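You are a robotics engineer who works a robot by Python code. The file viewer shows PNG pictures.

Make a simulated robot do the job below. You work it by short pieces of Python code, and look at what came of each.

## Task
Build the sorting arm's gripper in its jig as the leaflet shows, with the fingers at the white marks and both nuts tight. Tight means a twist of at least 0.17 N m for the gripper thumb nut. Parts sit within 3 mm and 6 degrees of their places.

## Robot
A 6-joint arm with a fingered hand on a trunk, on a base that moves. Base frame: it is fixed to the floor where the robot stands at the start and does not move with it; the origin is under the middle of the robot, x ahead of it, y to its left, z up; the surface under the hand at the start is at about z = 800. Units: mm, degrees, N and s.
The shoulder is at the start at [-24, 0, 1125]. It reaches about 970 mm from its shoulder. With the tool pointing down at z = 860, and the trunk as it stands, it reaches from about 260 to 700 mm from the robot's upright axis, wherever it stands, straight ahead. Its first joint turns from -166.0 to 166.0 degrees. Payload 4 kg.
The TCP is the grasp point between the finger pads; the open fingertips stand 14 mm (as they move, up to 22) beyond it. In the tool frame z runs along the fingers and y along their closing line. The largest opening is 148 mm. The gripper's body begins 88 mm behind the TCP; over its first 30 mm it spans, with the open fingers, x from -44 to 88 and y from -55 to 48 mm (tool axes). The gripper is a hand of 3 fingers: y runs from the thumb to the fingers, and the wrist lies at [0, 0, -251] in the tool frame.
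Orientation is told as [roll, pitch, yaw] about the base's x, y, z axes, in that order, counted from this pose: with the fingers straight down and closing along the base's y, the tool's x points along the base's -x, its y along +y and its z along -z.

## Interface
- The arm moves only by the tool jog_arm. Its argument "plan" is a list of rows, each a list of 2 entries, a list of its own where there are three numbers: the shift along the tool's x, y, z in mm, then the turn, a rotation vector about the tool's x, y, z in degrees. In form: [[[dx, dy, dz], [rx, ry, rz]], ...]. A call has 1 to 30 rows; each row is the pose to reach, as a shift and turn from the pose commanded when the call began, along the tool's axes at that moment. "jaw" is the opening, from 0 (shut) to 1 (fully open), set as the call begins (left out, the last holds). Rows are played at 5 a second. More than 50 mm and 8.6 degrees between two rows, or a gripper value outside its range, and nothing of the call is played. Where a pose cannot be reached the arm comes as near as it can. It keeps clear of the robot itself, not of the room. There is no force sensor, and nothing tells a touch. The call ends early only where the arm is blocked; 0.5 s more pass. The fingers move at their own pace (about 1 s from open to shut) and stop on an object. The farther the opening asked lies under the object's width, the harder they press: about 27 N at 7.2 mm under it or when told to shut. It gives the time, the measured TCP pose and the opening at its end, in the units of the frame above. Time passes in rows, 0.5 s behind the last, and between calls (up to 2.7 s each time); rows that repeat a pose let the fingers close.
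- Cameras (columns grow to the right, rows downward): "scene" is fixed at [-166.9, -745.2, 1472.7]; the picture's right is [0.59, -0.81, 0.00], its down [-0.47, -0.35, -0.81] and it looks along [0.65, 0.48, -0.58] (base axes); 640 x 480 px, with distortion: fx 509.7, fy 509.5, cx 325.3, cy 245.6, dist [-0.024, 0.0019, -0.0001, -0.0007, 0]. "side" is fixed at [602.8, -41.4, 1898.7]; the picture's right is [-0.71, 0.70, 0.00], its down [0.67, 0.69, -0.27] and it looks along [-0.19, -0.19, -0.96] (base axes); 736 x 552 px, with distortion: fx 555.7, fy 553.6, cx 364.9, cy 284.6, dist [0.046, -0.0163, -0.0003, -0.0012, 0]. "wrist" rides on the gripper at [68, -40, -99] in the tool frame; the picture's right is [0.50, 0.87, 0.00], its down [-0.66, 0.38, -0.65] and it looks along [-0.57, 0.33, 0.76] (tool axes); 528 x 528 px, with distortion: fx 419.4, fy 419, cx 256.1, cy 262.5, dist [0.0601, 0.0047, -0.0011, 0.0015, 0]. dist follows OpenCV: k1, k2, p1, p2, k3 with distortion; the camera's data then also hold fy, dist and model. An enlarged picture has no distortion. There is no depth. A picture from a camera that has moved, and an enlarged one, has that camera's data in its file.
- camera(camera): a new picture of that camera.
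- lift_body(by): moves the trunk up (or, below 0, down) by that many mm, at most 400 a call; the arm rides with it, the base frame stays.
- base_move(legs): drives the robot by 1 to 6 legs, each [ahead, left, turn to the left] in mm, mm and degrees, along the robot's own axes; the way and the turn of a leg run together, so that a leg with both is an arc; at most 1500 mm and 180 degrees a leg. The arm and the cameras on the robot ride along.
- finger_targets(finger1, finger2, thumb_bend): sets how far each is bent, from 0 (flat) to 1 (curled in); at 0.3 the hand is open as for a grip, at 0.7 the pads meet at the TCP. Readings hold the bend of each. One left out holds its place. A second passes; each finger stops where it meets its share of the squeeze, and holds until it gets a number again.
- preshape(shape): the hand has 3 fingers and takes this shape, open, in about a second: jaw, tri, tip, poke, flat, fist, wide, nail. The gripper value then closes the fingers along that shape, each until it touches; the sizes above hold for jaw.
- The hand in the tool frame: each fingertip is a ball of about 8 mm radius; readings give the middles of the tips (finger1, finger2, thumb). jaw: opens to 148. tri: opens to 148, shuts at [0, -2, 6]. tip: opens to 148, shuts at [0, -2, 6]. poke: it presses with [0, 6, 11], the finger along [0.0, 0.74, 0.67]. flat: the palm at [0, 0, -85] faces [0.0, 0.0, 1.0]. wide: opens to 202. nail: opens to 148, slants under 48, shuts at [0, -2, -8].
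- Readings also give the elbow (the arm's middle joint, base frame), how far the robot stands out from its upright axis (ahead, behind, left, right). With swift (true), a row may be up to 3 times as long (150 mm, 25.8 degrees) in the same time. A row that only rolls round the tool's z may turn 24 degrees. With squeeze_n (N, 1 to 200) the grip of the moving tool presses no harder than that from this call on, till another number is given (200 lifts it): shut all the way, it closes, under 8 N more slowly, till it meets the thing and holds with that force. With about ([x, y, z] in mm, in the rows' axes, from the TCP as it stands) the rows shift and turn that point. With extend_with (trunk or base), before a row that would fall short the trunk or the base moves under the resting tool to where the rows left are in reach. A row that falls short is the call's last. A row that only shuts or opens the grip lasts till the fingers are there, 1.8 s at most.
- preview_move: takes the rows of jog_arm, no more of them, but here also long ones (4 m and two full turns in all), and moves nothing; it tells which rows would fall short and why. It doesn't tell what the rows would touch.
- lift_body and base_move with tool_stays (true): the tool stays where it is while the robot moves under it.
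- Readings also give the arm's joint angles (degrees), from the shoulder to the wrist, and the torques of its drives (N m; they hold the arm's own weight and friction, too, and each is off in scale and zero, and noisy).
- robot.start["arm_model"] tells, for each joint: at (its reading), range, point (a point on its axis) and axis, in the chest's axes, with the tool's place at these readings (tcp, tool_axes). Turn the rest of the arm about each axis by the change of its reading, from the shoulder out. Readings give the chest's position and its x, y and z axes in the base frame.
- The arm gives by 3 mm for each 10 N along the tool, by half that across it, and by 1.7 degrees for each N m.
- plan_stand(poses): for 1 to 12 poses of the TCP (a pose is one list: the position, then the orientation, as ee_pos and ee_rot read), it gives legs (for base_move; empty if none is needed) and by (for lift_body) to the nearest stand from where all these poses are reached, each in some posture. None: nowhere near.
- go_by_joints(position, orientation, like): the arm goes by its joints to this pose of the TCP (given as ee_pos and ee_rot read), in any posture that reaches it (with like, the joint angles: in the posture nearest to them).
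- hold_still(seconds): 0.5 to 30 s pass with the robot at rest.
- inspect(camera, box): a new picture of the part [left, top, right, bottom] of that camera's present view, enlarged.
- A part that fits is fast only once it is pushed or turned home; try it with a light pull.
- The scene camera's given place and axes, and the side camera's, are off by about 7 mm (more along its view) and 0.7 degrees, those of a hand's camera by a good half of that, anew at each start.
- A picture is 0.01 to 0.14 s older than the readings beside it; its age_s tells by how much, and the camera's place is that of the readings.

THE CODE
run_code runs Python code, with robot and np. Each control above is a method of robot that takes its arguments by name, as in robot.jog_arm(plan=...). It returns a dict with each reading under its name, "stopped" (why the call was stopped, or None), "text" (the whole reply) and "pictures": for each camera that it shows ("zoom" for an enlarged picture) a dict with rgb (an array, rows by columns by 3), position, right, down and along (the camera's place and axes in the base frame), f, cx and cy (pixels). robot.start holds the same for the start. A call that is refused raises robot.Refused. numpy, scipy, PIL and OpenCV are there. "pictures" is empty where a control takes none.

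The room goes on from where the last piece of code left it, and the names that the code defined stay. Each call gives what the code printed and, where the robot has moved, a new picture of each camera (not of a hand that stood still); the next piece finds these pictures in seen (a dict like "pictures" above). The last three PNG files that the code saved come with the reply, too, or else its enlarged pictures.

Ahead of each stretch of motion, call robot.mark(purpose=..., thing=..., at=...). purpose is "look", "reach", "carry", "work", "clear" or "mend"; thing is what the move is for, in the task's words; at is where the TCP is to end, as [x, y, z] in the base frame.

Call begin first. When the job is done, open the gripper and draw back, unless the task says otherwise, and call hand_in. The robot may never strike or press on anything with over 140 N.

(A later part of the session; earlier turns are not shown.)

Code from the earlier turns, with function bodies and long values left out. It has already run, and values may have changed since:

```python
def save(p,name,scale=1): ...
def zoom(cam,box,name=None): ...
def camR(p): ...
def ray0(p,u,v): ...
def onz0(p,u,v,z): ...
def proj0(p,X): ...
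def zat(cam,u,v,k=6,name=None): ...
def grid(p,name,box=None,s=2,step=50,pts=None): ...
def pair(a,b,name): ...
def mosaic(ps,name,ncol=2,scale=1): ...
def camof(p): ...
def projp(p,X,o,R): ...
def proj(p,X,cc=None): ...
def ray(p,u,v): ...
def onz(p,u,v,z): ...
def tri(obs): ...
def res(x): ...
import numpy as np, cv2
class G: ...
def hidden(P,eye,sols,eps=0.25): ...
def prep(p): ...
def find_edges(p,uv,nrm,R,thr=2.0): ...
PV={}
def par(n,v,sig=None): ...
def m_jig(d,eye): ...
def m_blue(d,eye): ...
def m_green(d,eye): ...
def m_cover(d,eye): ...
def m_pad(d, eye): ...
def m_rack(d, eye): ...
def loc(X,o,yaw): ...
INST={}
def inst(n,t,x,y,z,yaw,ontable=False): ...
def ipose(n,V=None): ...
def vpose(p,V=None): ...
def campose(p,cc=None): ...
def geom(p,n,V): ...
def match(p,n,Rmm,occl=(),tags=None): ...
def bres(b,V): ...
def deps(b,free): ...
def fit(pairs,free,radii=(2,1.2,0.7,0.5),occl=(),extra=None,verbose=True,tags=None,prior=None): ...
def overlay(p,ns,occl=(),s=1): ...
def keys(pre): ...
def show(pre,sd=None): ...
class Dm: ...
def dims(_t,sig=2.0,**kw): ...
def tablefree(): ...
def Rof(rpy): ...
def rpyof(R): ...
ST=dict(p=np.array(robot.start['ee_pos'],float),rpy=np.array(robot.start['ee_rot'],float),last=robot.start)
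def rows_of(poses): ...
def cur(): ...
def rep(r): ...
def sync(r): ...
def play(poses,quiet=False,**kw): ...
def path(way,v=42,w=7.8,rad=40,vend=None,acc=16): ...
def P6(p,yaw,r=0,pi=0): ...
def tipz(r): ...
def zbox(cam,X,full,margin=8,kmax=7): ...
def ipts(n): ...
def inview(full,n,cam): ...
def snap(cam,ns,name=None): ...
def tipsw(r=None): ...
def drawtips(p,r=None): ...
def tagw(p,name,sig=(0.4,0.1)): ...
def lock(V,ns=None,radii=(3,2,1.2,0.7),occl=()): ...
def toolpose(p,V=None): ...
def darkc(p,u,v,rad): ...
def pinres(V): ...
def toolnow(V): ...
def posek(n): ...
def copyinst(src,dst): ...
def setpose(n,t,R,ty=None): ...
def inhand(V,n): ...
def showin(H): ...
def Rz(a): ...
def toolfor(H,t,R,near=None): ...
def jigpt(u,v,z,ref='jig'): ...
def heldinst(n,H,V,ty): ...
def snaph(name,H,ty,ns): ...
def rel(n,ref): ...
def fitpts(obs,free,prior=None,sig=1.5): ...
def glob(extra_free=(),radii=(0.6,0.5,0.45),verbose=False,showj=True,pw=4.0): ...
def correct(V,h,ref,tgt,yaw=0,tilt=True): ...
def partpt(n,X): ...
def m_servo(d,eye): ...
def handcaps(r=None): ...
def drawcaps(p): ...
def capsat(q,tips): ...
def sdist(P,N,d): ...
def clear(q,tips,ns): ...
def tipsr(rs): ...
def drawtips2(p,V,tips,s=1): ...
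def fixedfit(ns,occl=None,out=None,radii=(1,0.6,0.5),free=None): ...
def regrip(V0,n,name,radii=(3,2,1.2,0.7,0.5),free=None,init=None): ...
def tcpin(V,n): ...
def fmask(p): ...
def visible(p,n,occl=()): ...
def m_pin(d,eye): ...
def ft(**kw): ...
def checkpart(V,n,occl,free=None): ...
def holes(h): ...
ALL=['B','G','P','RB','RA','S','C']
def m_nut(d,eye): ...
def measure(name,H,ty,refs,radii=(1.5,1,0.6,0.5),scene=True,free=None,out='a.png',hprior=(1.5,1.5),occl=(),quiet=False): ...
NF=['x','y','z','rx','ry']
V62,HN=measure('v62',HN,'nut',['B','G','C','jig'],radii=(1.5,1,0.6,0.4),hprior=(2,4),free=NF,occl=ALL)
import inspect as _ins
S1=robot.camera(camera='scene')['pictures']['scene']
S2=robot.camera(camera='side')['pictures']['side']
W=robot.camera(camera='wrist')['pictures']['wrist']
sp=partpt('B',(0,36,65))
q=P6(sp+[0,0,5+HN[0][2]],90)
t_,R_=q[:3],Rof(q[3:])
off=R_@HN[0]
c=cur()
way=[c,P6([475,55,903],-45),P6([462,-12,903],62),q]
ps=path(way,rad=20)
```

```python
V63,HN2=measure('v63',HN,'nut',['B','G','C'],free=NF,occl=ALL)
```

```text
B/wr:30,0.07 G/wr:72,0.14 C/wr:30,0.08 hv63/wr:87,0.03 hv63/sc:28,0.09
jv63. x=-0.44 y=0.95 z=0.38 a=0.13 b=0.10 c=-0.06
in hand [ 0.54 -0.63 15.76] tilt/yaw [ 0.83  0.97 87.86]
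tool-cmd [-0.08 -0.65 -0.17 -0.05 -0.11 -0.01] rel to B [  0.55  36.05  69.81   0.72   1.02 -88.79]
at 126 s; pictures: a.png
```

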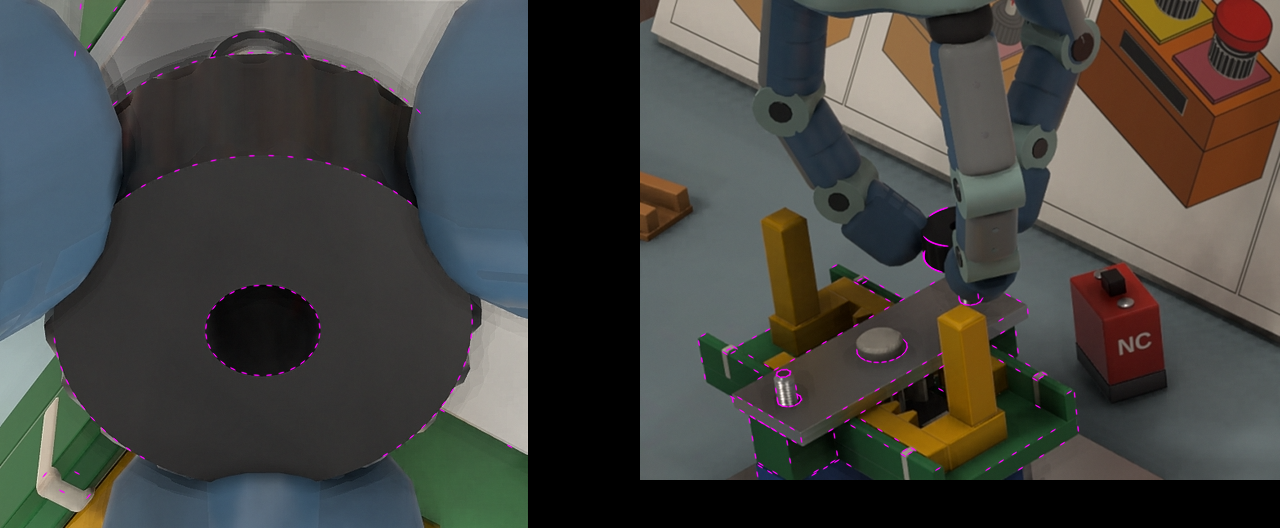

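```python
c=cur(); q=c+[0,0.4,-7.3,0,0,0]
robot.mark(purpose='carry',thing='first thumb nut',at=[float(x) for x in q[:3]])
r=play([c+[0,0.3,-3,0,0,0],c+[0,0.4,-5.5,0,0,0],q])
V64,HN3=measure('v64',HN2,'nut',['B','G','C'],free=NF,occl=ALL)
```

```text
t=127.0 stopped: None pos [458.6, -27.0, 886.8] rot [-0.1, 0.0, 89.9] cmd [458.69 -25.87 885.52   0.     0.    90.  ] gap 22.3 bend [0.64, 0.65, 0.64]
   tips [[15.5, 8.5, 5.7], [-15.6, 9.2, 6.2], [0.3, -17.7, 4.5]] q [-11.3, 25.1, 0.0, 118.3, -3.0, 29.1, -166.1] tq [0.41, -17.29, 0.24, -3.57, 0.01, 0.14, 0.08]
B/wr:31,0.07 G/wr:68,0.15 C/wr:30,0.07 hv64/wr:89,0.03 hv64/sc:32,0.07
jv64. x=0.59 y=0.77 z=-0.78 a=0.06 b=-0.02 c=-0.04
in hand [ 0.46 -0.59 15.87] tilt/yaw [-0.36  1.49 87.88]
tool-cmd [-0.31 -1.08  0.67 -0.02 -0.12 -0.16] rel to B [  0.51  35.78  63.25  -0.48   1.51 -88.92]
at 127 s; pictures: scene, wrist, side, a.png
```

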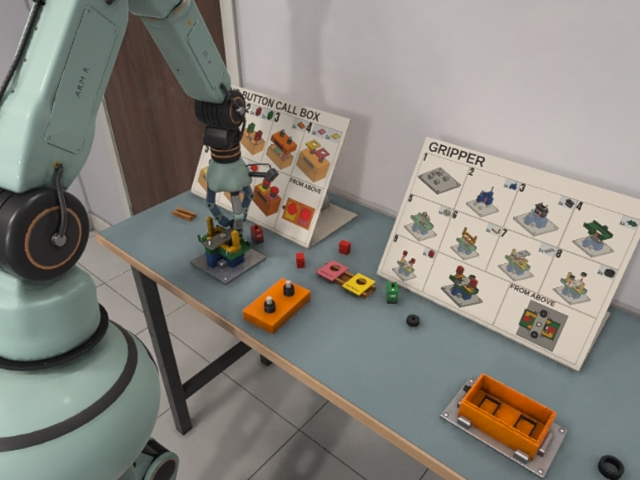

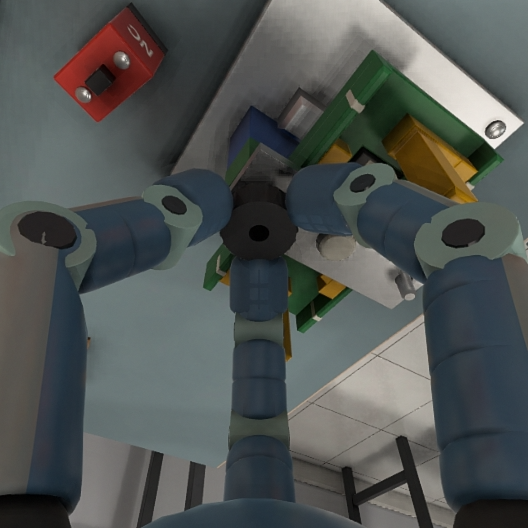

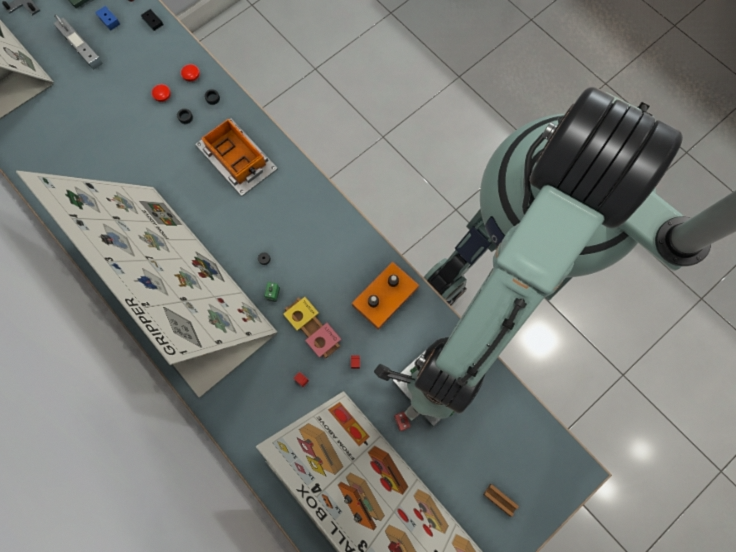

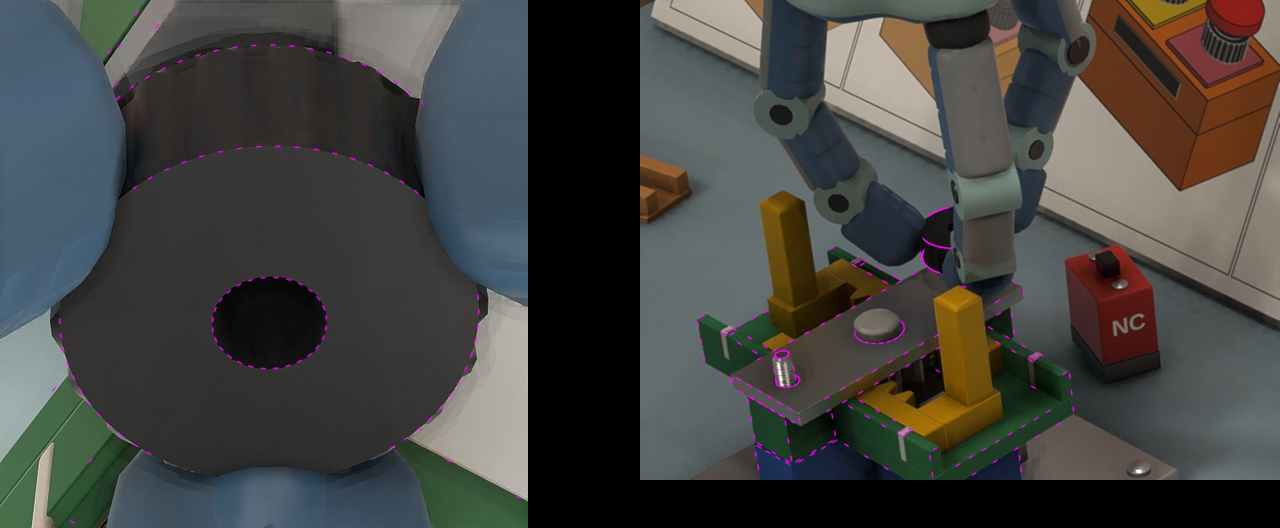

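```python
c=cur(); q=c+[0,0.3,-2.0,0,0,0]
robot.mark(purpose='work',thing='first thumb nut',at=[float(x) for x in q[:3]])
r=play([q])
V65,HN4=measure('v65',HN3,'nut',['B','G','C'],free=NF,occl=ALL)
```

```text
t=127.5 stopped: None pos [457.6, -26.7, 884.3] rot [-0.1, 0.0, 89.9] cmd [458.69 -25.57 883.52   0.     0.    90.  ] gap 22.3 bend [0.64, 0.65, 0.64]
   tips [[15.5, 8.5, 5.7], [-15.6, 9.2, 6.2], [0.3, -17.7, 4.5]] q [-11.3, 25.3, 0.0, 118.4, -3.0, 28.8, -166.1] tq [0.59, -16.67, 0.06, -3.36, -0.04, 0.17, -0.01]
B/wr:31,0.09 G/wr:65,0.15 C/wr:32,0.08 hv65/wr:89,0.03 hv65/sc:32,0.09
jv65. x=1.04 y=0.41 z=0.06 a=0.07 b=0.07 c=-0.05
in hand [ 0.64 -0.66 15.76] tilt/yaw [ 0.06  1.6  87.94]
tool-cmd [-0.21 -1.13  0.52 -0.06 -0.04 -0.1 ] rel to B [  0.46  35.96  61.19   0.02   1.66 -88.81]
at 128 s; pictures: scene, wrist, side, a.png
```

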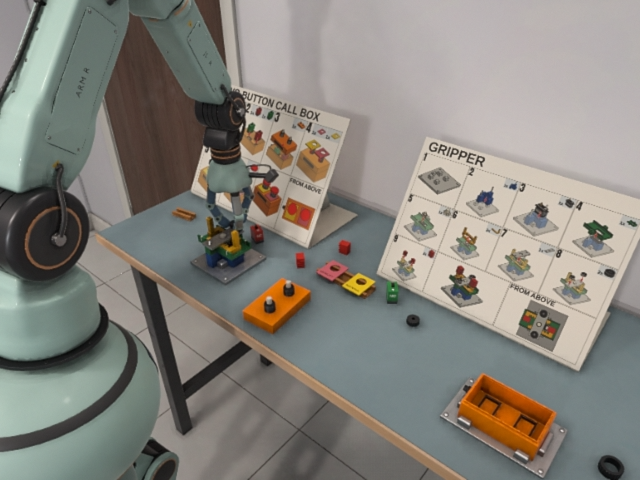

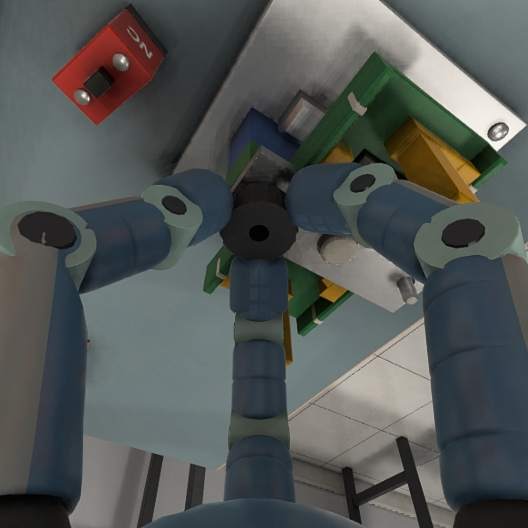

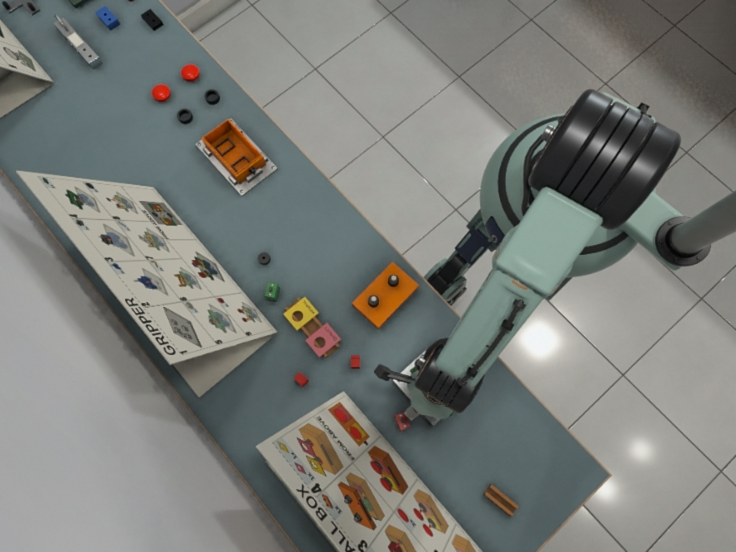

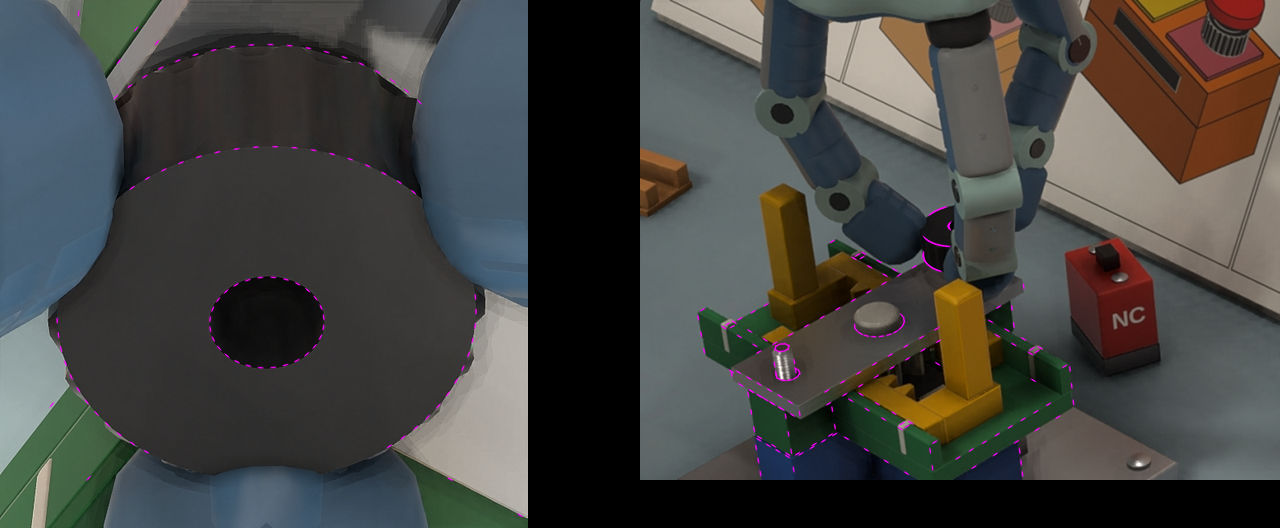

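```python
c=cur(); q=c+[0,0.0,-3.0,0,0,0]
r=play([q])
V66,HN5=measure('v66',HN4,'nut',['B','G','C'],free=NF,occl=ALL)
```

```text
t=128.2 stopped: None pos [457.7, -26.2, 882.4] rot [-0.1, 0.0, 89.9] cmd [458.69 -25.57 880.52   0.     0.    90.  ] gap 22.3 bend [0.64, 0.65, 0.64]
   tips [[15.5, 8.5, 5.7], [-15.6, 9.2, 6.2], [0.3, -17.7, 4.5]] q [-11.4, 25.6, 0.0, 118.4, -3.1, 28.4, -165.9] tq [0.65, -15.58, 0.39, -3.17, 0.02, 0.29, 0.0]
B/wr:32,0.10 G/wr:69,0.14 C/wr:32,0.05 hv66/wr:89,0.03 hv66/sc:32,0.05
jv66. x=0.07 y=0.99 z=0.71 a=-0.02 b=0.02 c=-0.04
in hand [ 0.32 -0.27 15.66] tilt/yaw [-0.52 -0.07 87.91]
tool-cmd [-0.05 -0.59  1.33 -0.12 -0.01 -0.2 ] rel to B [ -0.38  35.7   59.11  -0.53   0.05 -88.92]
at 128 s; pictures: scene, wrist, side, a.png
```

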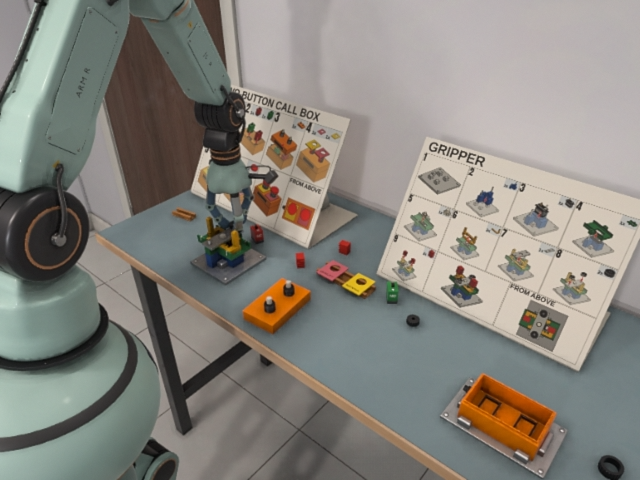

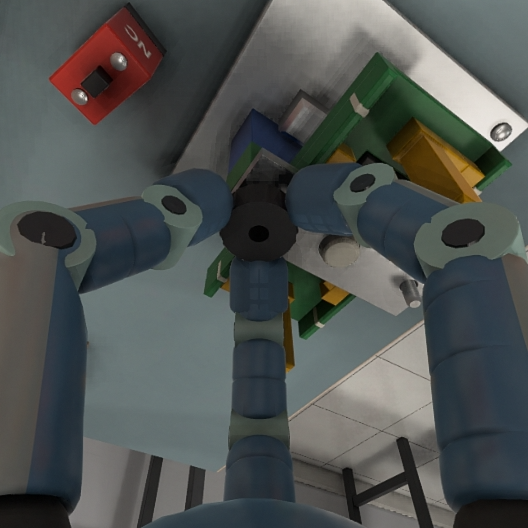

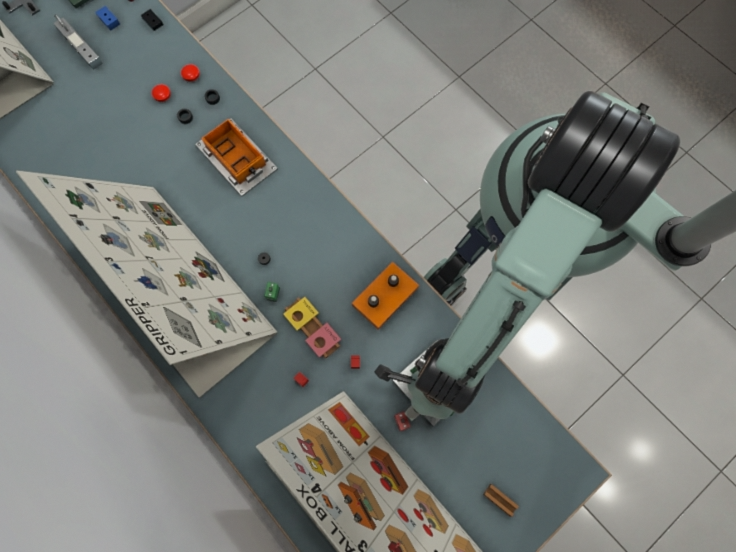

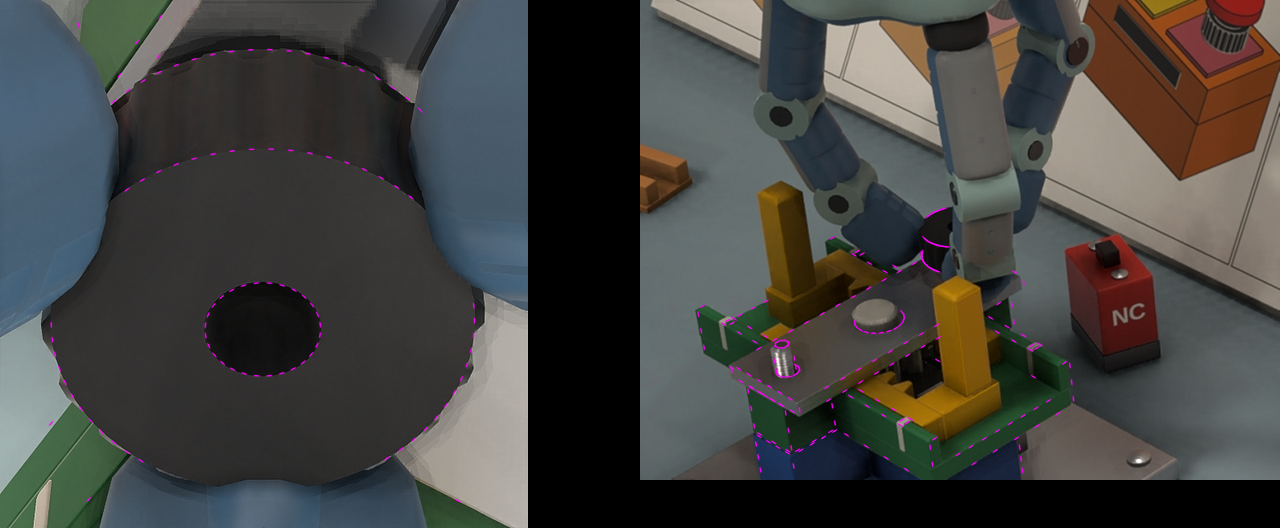

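```python
c=toolnow(V66); print(c)
tips=ST['last']['fingertips']
for dz in (0,-1,-2,-3):
    row=[]
    for psi in range(90,-31,-10):
        q=c.copy(); q[2]+=dz; q[5]=psi
        row.append(clear(q,tips,['RA','RB']).min())
    print(dz,np.round(row,1))
print(clear(c,tips,['RA']),clear(c,tips,['RB']))
pA=zbox('side',np.array([partpt('RA',(0,0,40))+d for d in ([-25,-25,0],[25,25,0],[25,-25,0],[-25,25,0])])) if False else None
p=zoom('scene',[195,200,265,270]); save(p,'a.png',1.5)
```

```text
[458.64 -26.16 881.85  -0.12  -0.01  89.8 ]
0 [-1.5  0.1  1.3  6.2  9.9  9.9  9.9  9.9  9.9  8.6  2.9 -1.7 -1.2]
-1 [-1.8 -0.4  0.9  5.9  8.9  8.9  8.9  8.9  8.9  8.3  2.6 -2.1 -1.6]
-2 [-2.1 -1.   0.4  5.5  7.9  7.9  7.9  7.9  7.9  7.9  2.2 -2.5 -1.8]
-3 [-2.6 -1.4  0.   5.3  6.9  6.9  6.9  6.9  6.9  6.9  1.9 -3.  -2.4]
[[ 9.98 20.2  51.39]
 [ 1.18 -1.4  13.28]
 [26.78 44.74 75.87]] [[ 5.98  3.79 14.27]
 [30.16 33.27 54.69]
 [52.09 62.07 84.02]]
at 128 s; pictures: a.png
```

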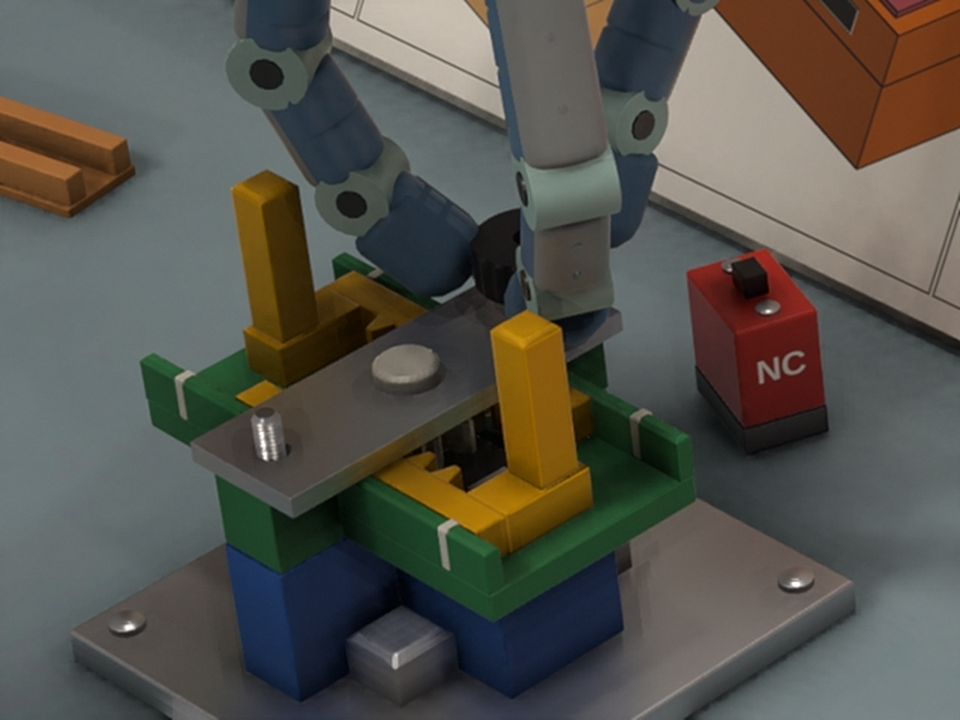

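```python
def rollto(psi,step=22,dz=0,**kw):
    c=cur(); d=psi-c[5]; n=int(np.ceil(abs(d)/step))+1
    w=np.ones(n); w[0]=w[-1]=0.5; s=np.cumsum(w)/w.sum()
    return play([c+np.array([0,0,dz*x,0,0,d*x]) for x in s],**kw)
c=cur()
robot.mark(purpose='work',thing='first thumb nut',at=[float(x) for x in c[:3]])
r=rollto(-88)
V67,HN6=measure('v67',HN5,'nut',['B','G','C'],free=NF,occl=ALL)
```

```text
t=130.6 stopped: None pos [457.6, -27.5, 881.5] rot [-0.1, 0.0, -88.3] cmd [458.69 -25.57 880.52   0.     0.   -88.  ] gap 22.2 bend [0.65, 0.65, 0.64]
   tips [[15.5, 8.5, 5.7], [-14.4, 7.8, 6.2], [0.3, -17.7, 4.5]] q [-11.2, 25.8, 0.0, 118.1, -3.0, 28.7, 11.9] tq [-0.16, -15.49, 0.49, -3.26, 0.25, 0.35, -0.05]
B/wr:25,0.13 G/wr:29,0.12 C/wr:51,0.12 hv67/wr:87,0.04 hv67/sc:49,0.37
jv67. x=-0.36 y=0.60 z=1.22 a=0.16 b=-0.06 c=-0.10
in hand [ 0.29 -0.42 15.18] tilt/yaw [-0.15 -0.4  87.91]
tool-cmd [ 1.11 -1.79  0.73 -0.08  0.13 -0.28] rel to B [ 0.17 36.13 59.   -0.02 -0.32 93.  ]
at 131 s; pictures: scene, wrist, side, a.png
```

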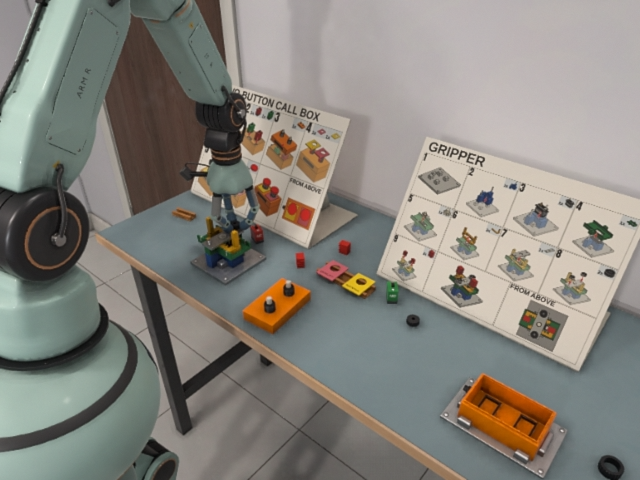

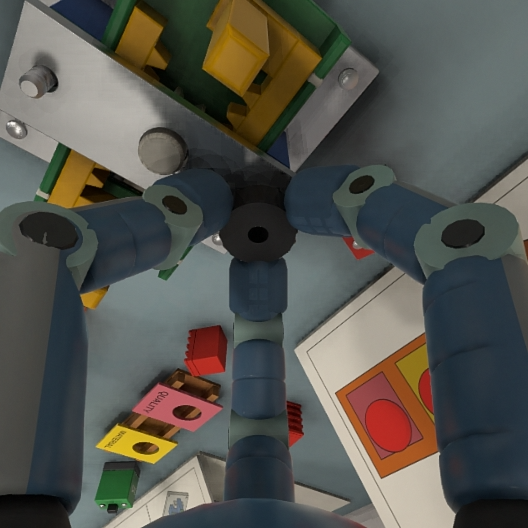

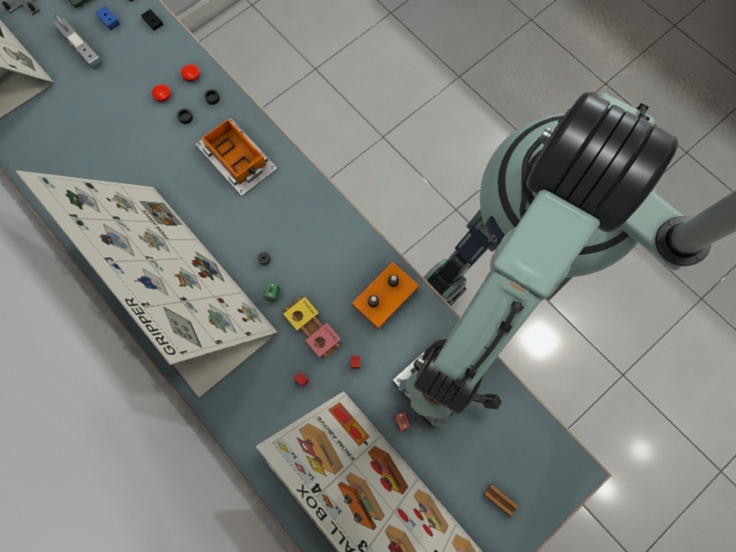

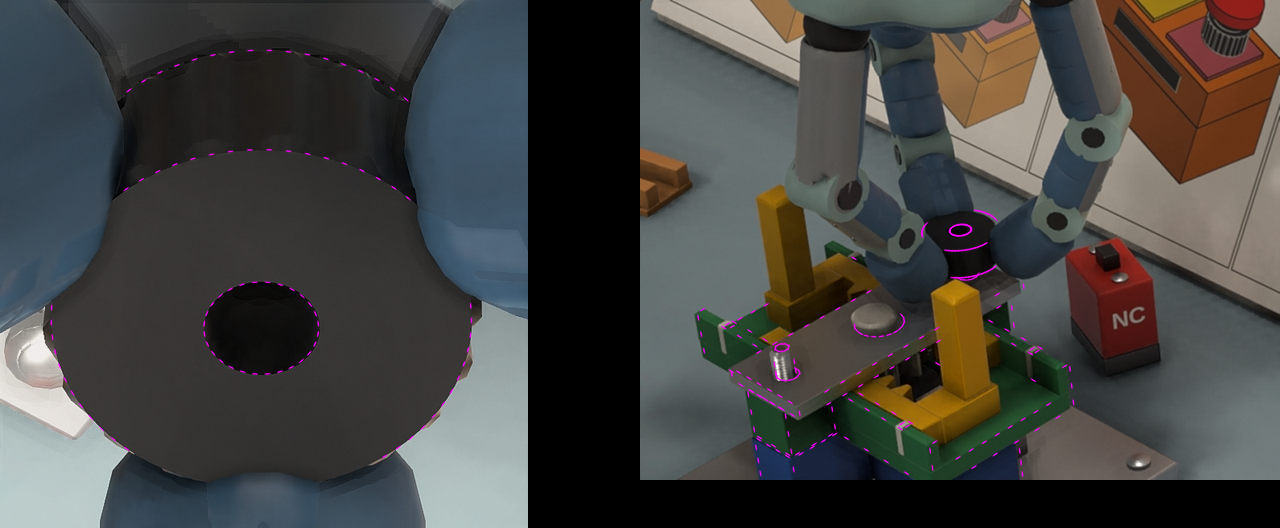

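```python
def nutz(name,stud=36,z0=59):
    t=partpt('B',(0,stud,z0)); setpose(name,t,np.eye(3),'nut')
    C=snap('scene',[name]); C[name]['occl']=[name]+ALL
    fit([(C[name],name)],[name+':z'],radii=(1.5,1,0.6,0.5),verbose=True); print('z only',rel(name,'B')[:3])
    return C[name]
p=nutz('nz1')
pz=zoom('scene',[222,219,250,247])
def gam(p,g=0.5): return (255*(p['rgb']/255.)**g).astype(np.uint8)
mosaic([gam(pz),overlay(p,['nz1']),gam(V66['hv66']),gam(V67['hv67'])],'a.png')
```

```text
nz1/sc:62,0.43
z only [ 0.  36.  58.5]
at 131 s; pictures: a.png
```

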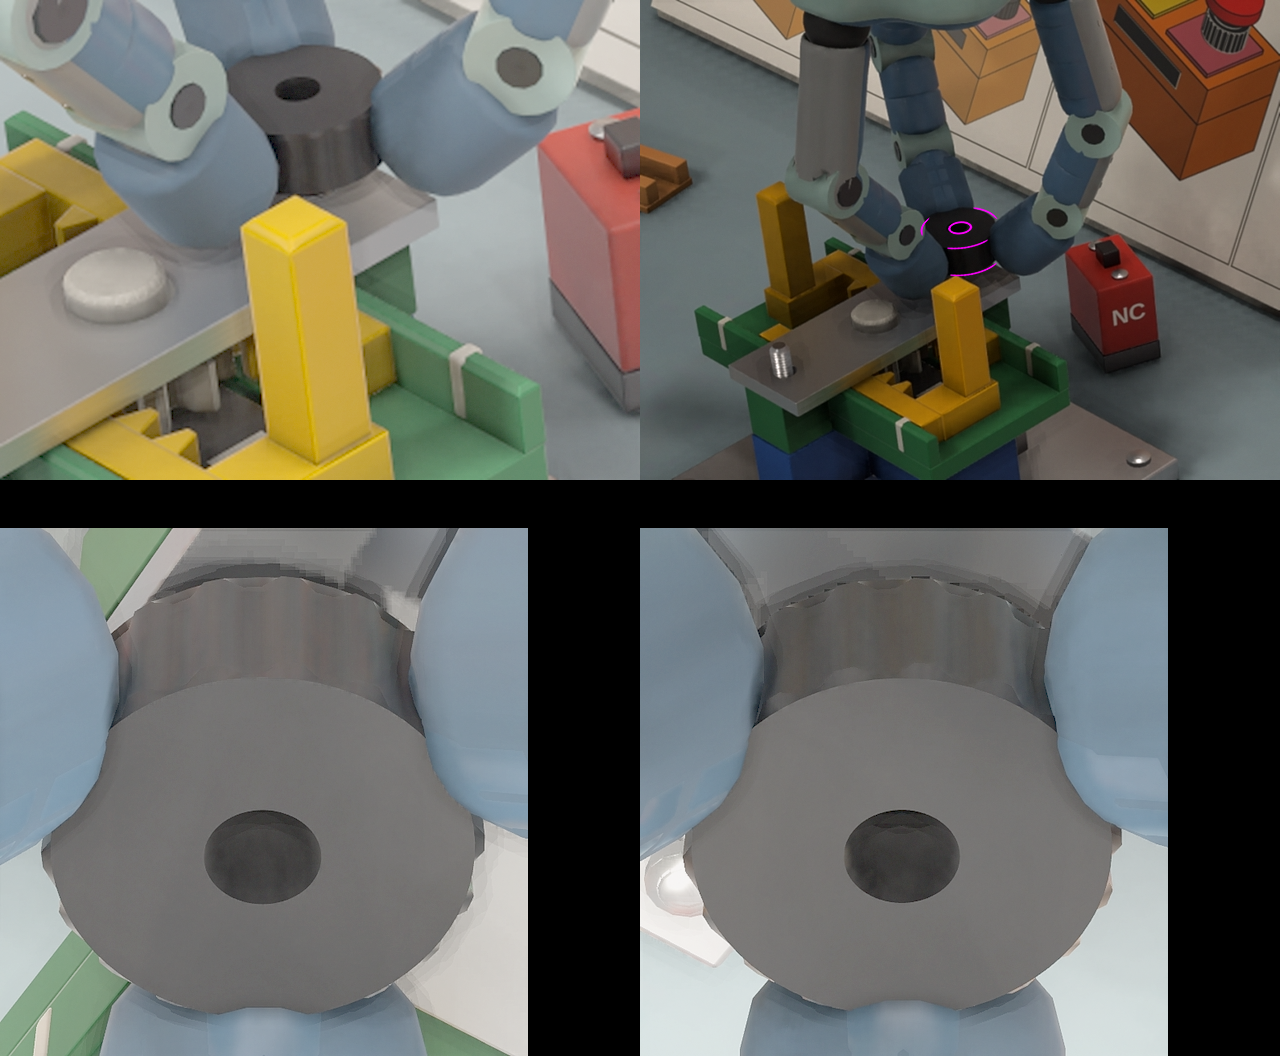

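```python
import cv2
def holecrop(p,h,half=70,s=4):
    uv=proj(p,np.array([partpt(h,(0,0,12.74))]))[0] if 'proj' in globals() else None
    return uv
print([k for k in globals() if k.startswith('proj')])
def enh(p,cx,cy,half=70,s=4,hi=80):
    a=p['rgb'][cy-half:cy+half,cx-half:cx+half].astype(np.float32).mean(2)
    a=cv2.GaussianBlur(a,(0,0),0.8); a=np.clip(a/hi,0,1)**0.8*255
    return np.repeat(cv2.resize(a,None,fx=s,fy=s,interpolation=cv2.INTER_CUBIC).clip(0,255).astype(np.uint8)[...,None],3,2)
mosaic([enh(V65['hv65'],267,322,hi=40),enh(V66['hv66'],263,329,hi=40),enh(V67['hv67'],262,328,hi=40)],'a.png',ncol=3)
```

```text
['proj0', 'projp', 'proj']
at 131 s; pictures: a.png
```

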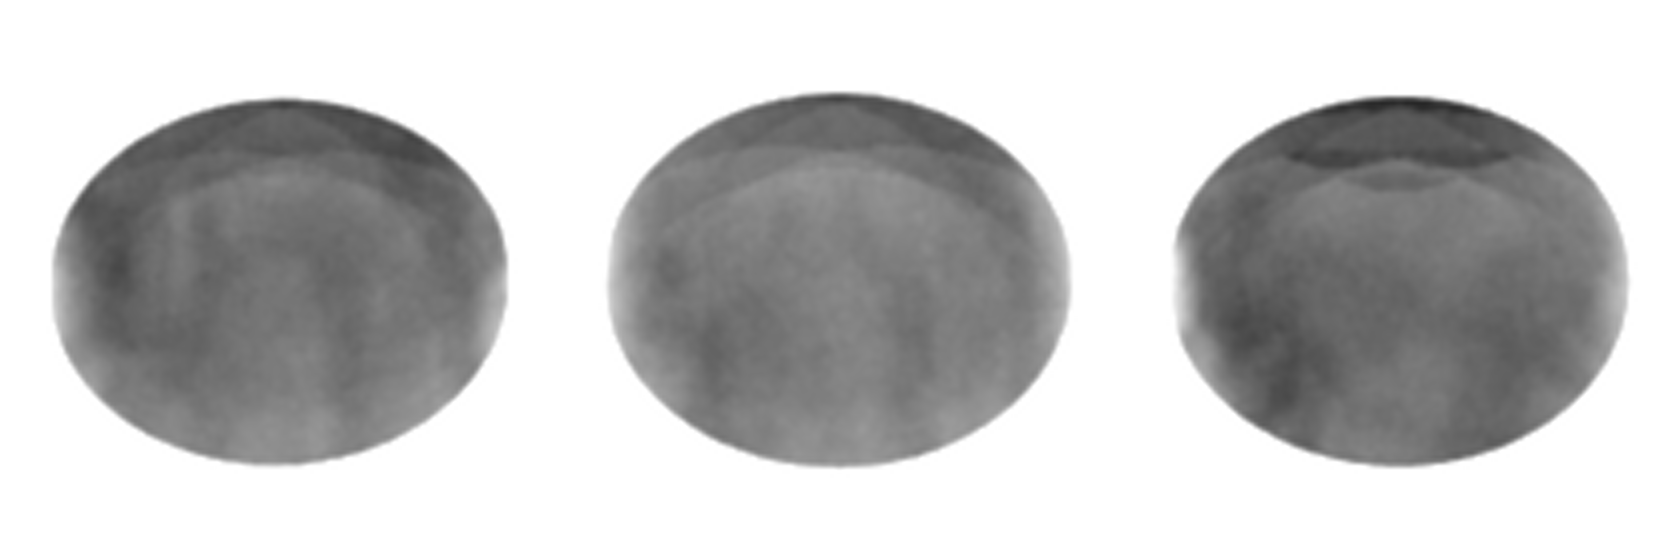

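```python
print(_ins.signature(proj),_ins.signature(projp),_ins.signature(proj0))
th=np.linspace(0,2*np.pi,73)
for V,h in ((V66,'hv66'),(V67,'hv67')):
    p=V[h]; t,R=ipose(h)
    def circ(r,z): return t+np.c_[r*np.cos(th),r*np.sin(th),np.full_like(th,z)]@R.T
    try: f=lambda X: projp(p,X)
    except Exception as e: print(e)
    try:
        u=f(circ(3.25,12.74))
    except Exception as e:
        f=lambda X: projp(p,X,PV); u=f(circ(3.25,12.74))
    u=np.array(u if not isinstance(u,tuple) else u[0]); top=u[:,1].min(); print(h,'hole top,bottom',top,u[:,1].max())
    for zn in (59.5,59,58.5,58,57.5):
        a=f(circ(2,65-zn)); b=f(circ(3,64-zn))
        a=np.array(a if not isinstance(a,tuple) else a[0]); b=np.array(b if not isinstance(b,tuple) else b[0])
        print(zn,'px below hole top (x4):',4*(a[:,1].max()-top),4*(b[:,1].max()-top))
```

```text
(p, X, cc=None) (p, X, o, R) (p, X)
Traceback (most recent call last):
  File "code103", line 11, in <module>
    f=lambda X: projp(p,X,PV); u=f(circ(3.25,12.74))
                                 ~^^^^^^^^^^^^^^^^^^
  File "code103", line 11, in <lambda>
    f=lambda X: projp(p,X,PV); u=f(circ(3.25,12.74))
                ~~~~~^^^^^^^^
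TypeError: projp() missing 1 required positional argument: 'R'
at 131 s; pictures: none, as the robot has not moved
```

```python
for V,h in ((V66,'hv66'),(V67,'hv67')):
    p=V[h]; t,R=ipose(h)
    def circ(r,z): return t+np.c_[r*np.cos(th),r*np.sin(th),np.full_like(th,z)]@R.T
    f=lambda X: np.array(proj(p,X))
    u=f(circ(3.25,12.74)); top=u[:,1].min(); print(h,u.shape,'hole top,bottom',top,u[:,1].max())
    for zn in (59.5,59,58.5,58,57.5):
        a=f(circ(2,65-zn)); b=f(circ(3,64-zn))
        print(zn,'px below hole top (x4):',round(4*(a[:,1].max()-top)),round(4*(b[:,1].max()-top)))
```

```text
hv66 (73, 2) hole top,bottom 282.3674716925268 375.4578686771654
59.5 px below hole top (x4): 8 24
59 px below hole top (x4): 27 43
58.5 px below hole top (x4): 47 63
58 px below hole top (x4): 67 82
57.5 px below hole top (x4): 87 102
hv67 (73, 2) hole top,bottom 281.62807070122733 373.68750774694297
59.5 px below hole top (x4): 5 20
59 px below hole top (x4): 25 40
58.5 px below hole top (x4): 44 59
58 px below hole top (x4): 64 79
57.5 px below hole top (x4): 84 99
at 131 s; pictures: none, as the robot has not moved
```

```python
r=rollto(-233)
V68,HN7=measure('v68',HN6,'nut',['B','G','C'],free=NF,occl=ALL,scene=False)
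p=nutz('nz2',z0=58)
def holeimg(V):
    h=V['h']; u=proj(V[h],np.array([partpt(h,(0,0,12.74))]))[0]; return enh(V[h],int(u[0]),int(u[1]),hi=45)
mosaic([overlay(V68['hv68'],['hv68']),overlay(p,['nz2']),holeimg(V67),holeimg(V68)],'a.png')
```

```text
t=132.5 stopped: None pos [458.2, -27.4, 882.0] rot [0.1, -0.4, 126.9] cmd [ 458.69  -25.57  880.52    0.      0.   -233.  ] gap 22.5 bend [0.65, 0.65, 0.64]
   tips [[15.5, 8.5, 5.7], [-14.4, 7.8, 6.2], [0.3, -17.7, 4.5]] q [-11.2, 25.8, 0.0, 118.1, -2.6, 28.8, 156.5] tq [0.69, -16.95, 0.37, -4.13, -0.09, 0.21, 0.0]
B/wr:36,0.05 G/wr:36,0.11 C/wr:46,0.10 hv68/wr:86,0.03
jv68. x=1.48 y=0.41 z=0.15 a=0.01 b=-0.02 c=0.05
in hand [ 0.61 -0.43 15.43] tilt/yaw [ 0.22 -0.25 87.91]
tool-cmd [-0.18 -1.17  0.87 -0.   -0.26 -0.09] rel to B [  0.04  35.95  58.87  -0.04  -0.26 -51.82]
nz2/sc:63,0.08
z only [ 0.   36.   58.44]
at 133 s; pictures: scene, wrist, side, a.png
```

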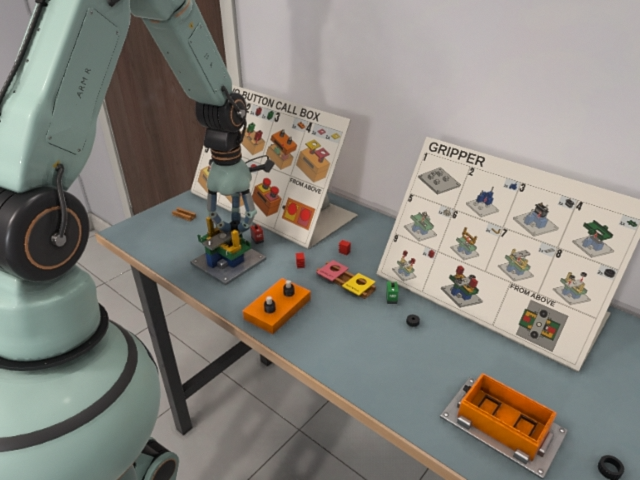

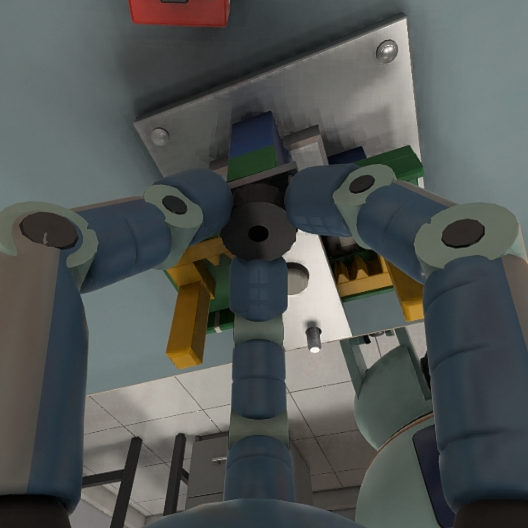

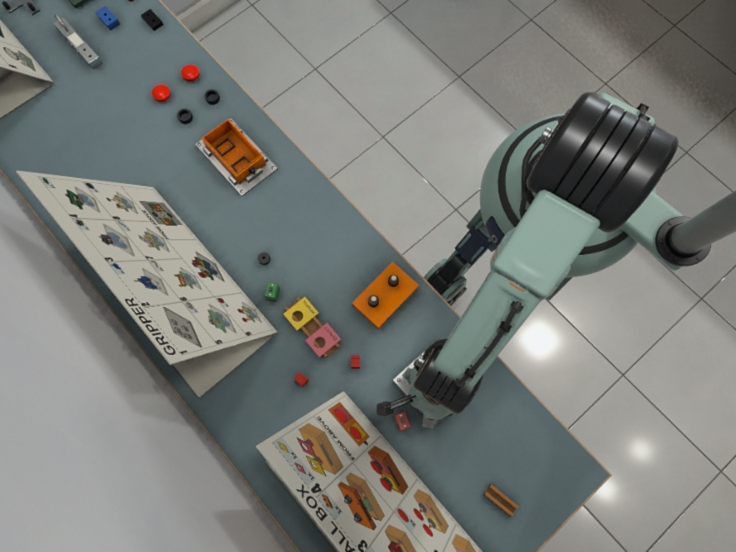

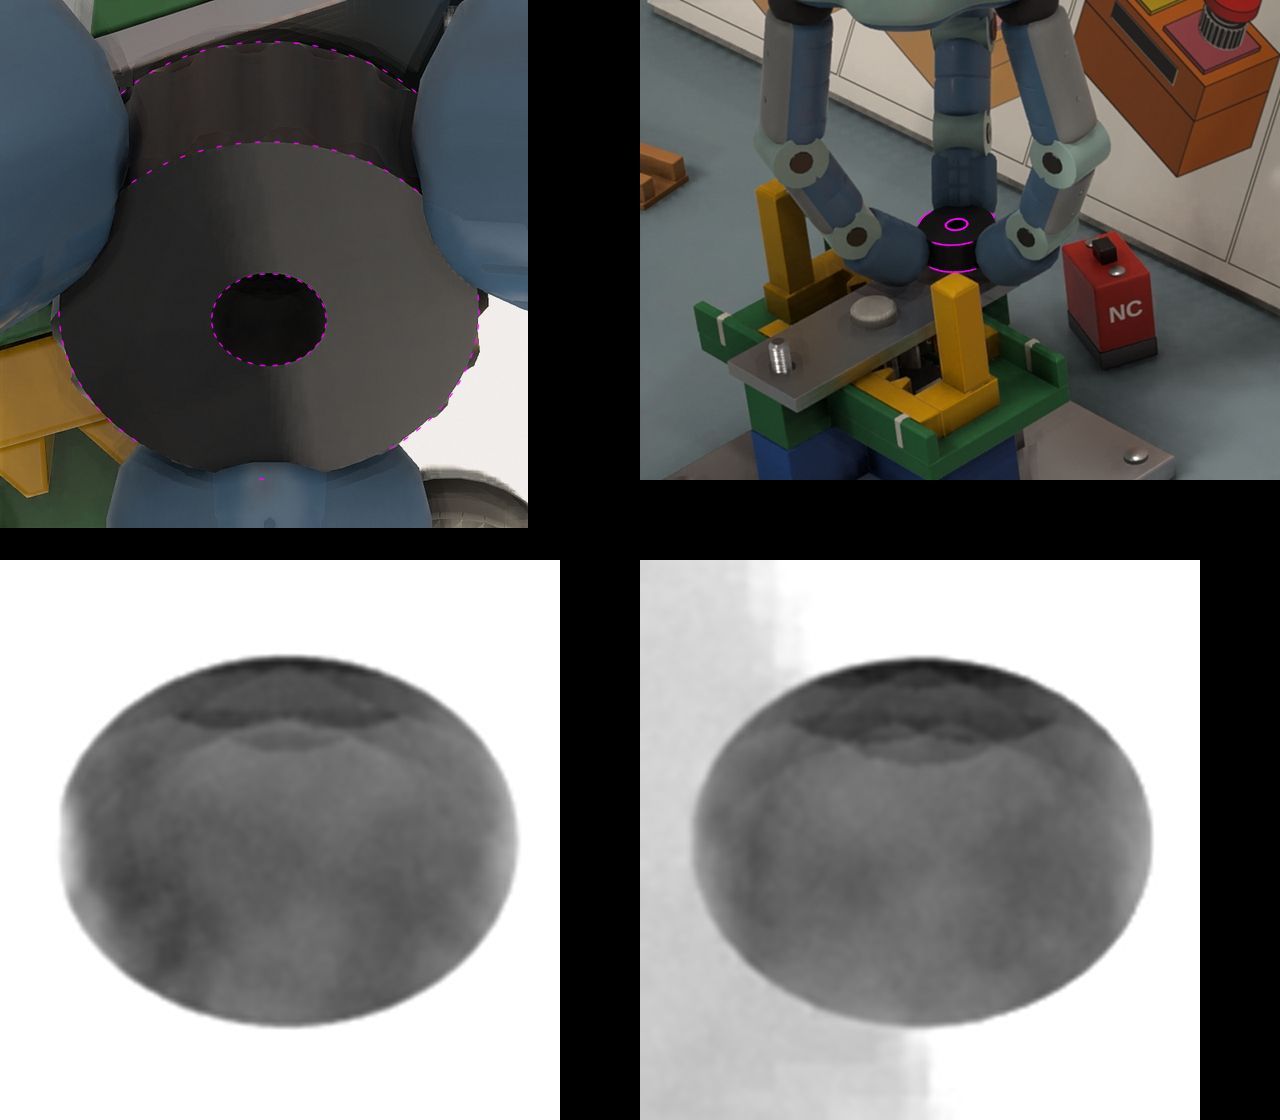

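```python
for psi in (-233,45,50,55):
    print(psi, clear(P6([459.2,-26.9,881.5],psi),tipsr(23.5),['RA','RB']).min())
print('lifted', min(clear(P6([459.2,-26.9,894],psi),tipsr(23.5),['RA','RB']).min() for psi in range(0,120,10)))
def windback(xy,z,psi,lift=13,jaw=0.21):
    """open, lift over the post tops, roll back, come down again round the nut"""
    c=cur(); top=max(c[2],z)+lift
    ps=[c.copy(),P6([c[0],c[1],c[2]+0.5*lift],c[5]+3),P6([xy[0],xy[1],top],c[5]+11)]
    a=c[5]+11; b=psi-11; n=int(np.ceil((b-a)/23.5))
    ps+=[P6([xy[0],xy[1],top],a+(b-a)*k/n) for k in range(1,n+1)]
    ps+=[P6([xy[0],xy[1],z+0.55*lift],psi-3),P6([xy[0],xy[1],z+0.15*lift],psi),P6([xy[0],xy[1],z],psi)]
    # calls of at most 170 degrees keep the rows' rotation vectors plain
    return ps
def playlong(ps,**kw):
    """rows written directly (vertical tool), so that one call may roll more than half a turn"""
    c=cur(); assert abs(c[3])<1e-6 and abs(c[4])<1e-6
    R=Rof(c[3:]); rows=[[[float(round(x,3)) for x in R.T@(np.array(p[:3])-c[:3])],[0.,0.,float(round(-(p[5]-c[5]),3))]] for p in ps]
    return rows
ps=windback((459.3,-25.9),881.0,48)
rows=playlong(ps); print(len(rows)); print(rows[:4],rows[-2:]); print(rows_of(ps)[-2:] )
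print(robot.preview_move(plan=rows)['text'])
print({k:v for k,v in ST.items() if k!='last'})
```

```text
-233 9.410095977858902
45 9.47558228934928
50 9.39433116802702
55 6.571182655506455
lifted 0.7044660225684432
18
[[[0.0, 0.0, 0.0], [0.0, 0.0, -0.0]], [[0.0, 0.0, -6.5], [0.0, 0.0, -3.0]], [[0.632, -0.286, -13.482], [0.0, 0.0, -11.0]], [[0.632, -0.286, -13.482], [0.0, 0.0, -32.583]]] [[[0.632, -0.286, -2.432], [0.0, 0.0, -281.0]], [[0.632, -0.286, -0.482], [0.0, 0.0, -281.0]]]
[[[0.632454249350331, -0.28580804089430867, -2.4321404554382293], [0.0, 0.0, 79.0]], [[0.632454249350331, -0.28580804089430867, -0.48214045543818423], [0.0, 0.0, 79.0]]]
every row is in reach
fingertips at the last pose, as now bent (base frame): [[442.0, -32.0, 877.0], [463.0, -10.0, 876.0], [473.0, -39.0, 877.0]]
{'p': array([458.69, -25.57, 880.52]), 'rpy': array([   0.,    0., -233.])}
at 133 s; pictures: scene, wrist, side
```

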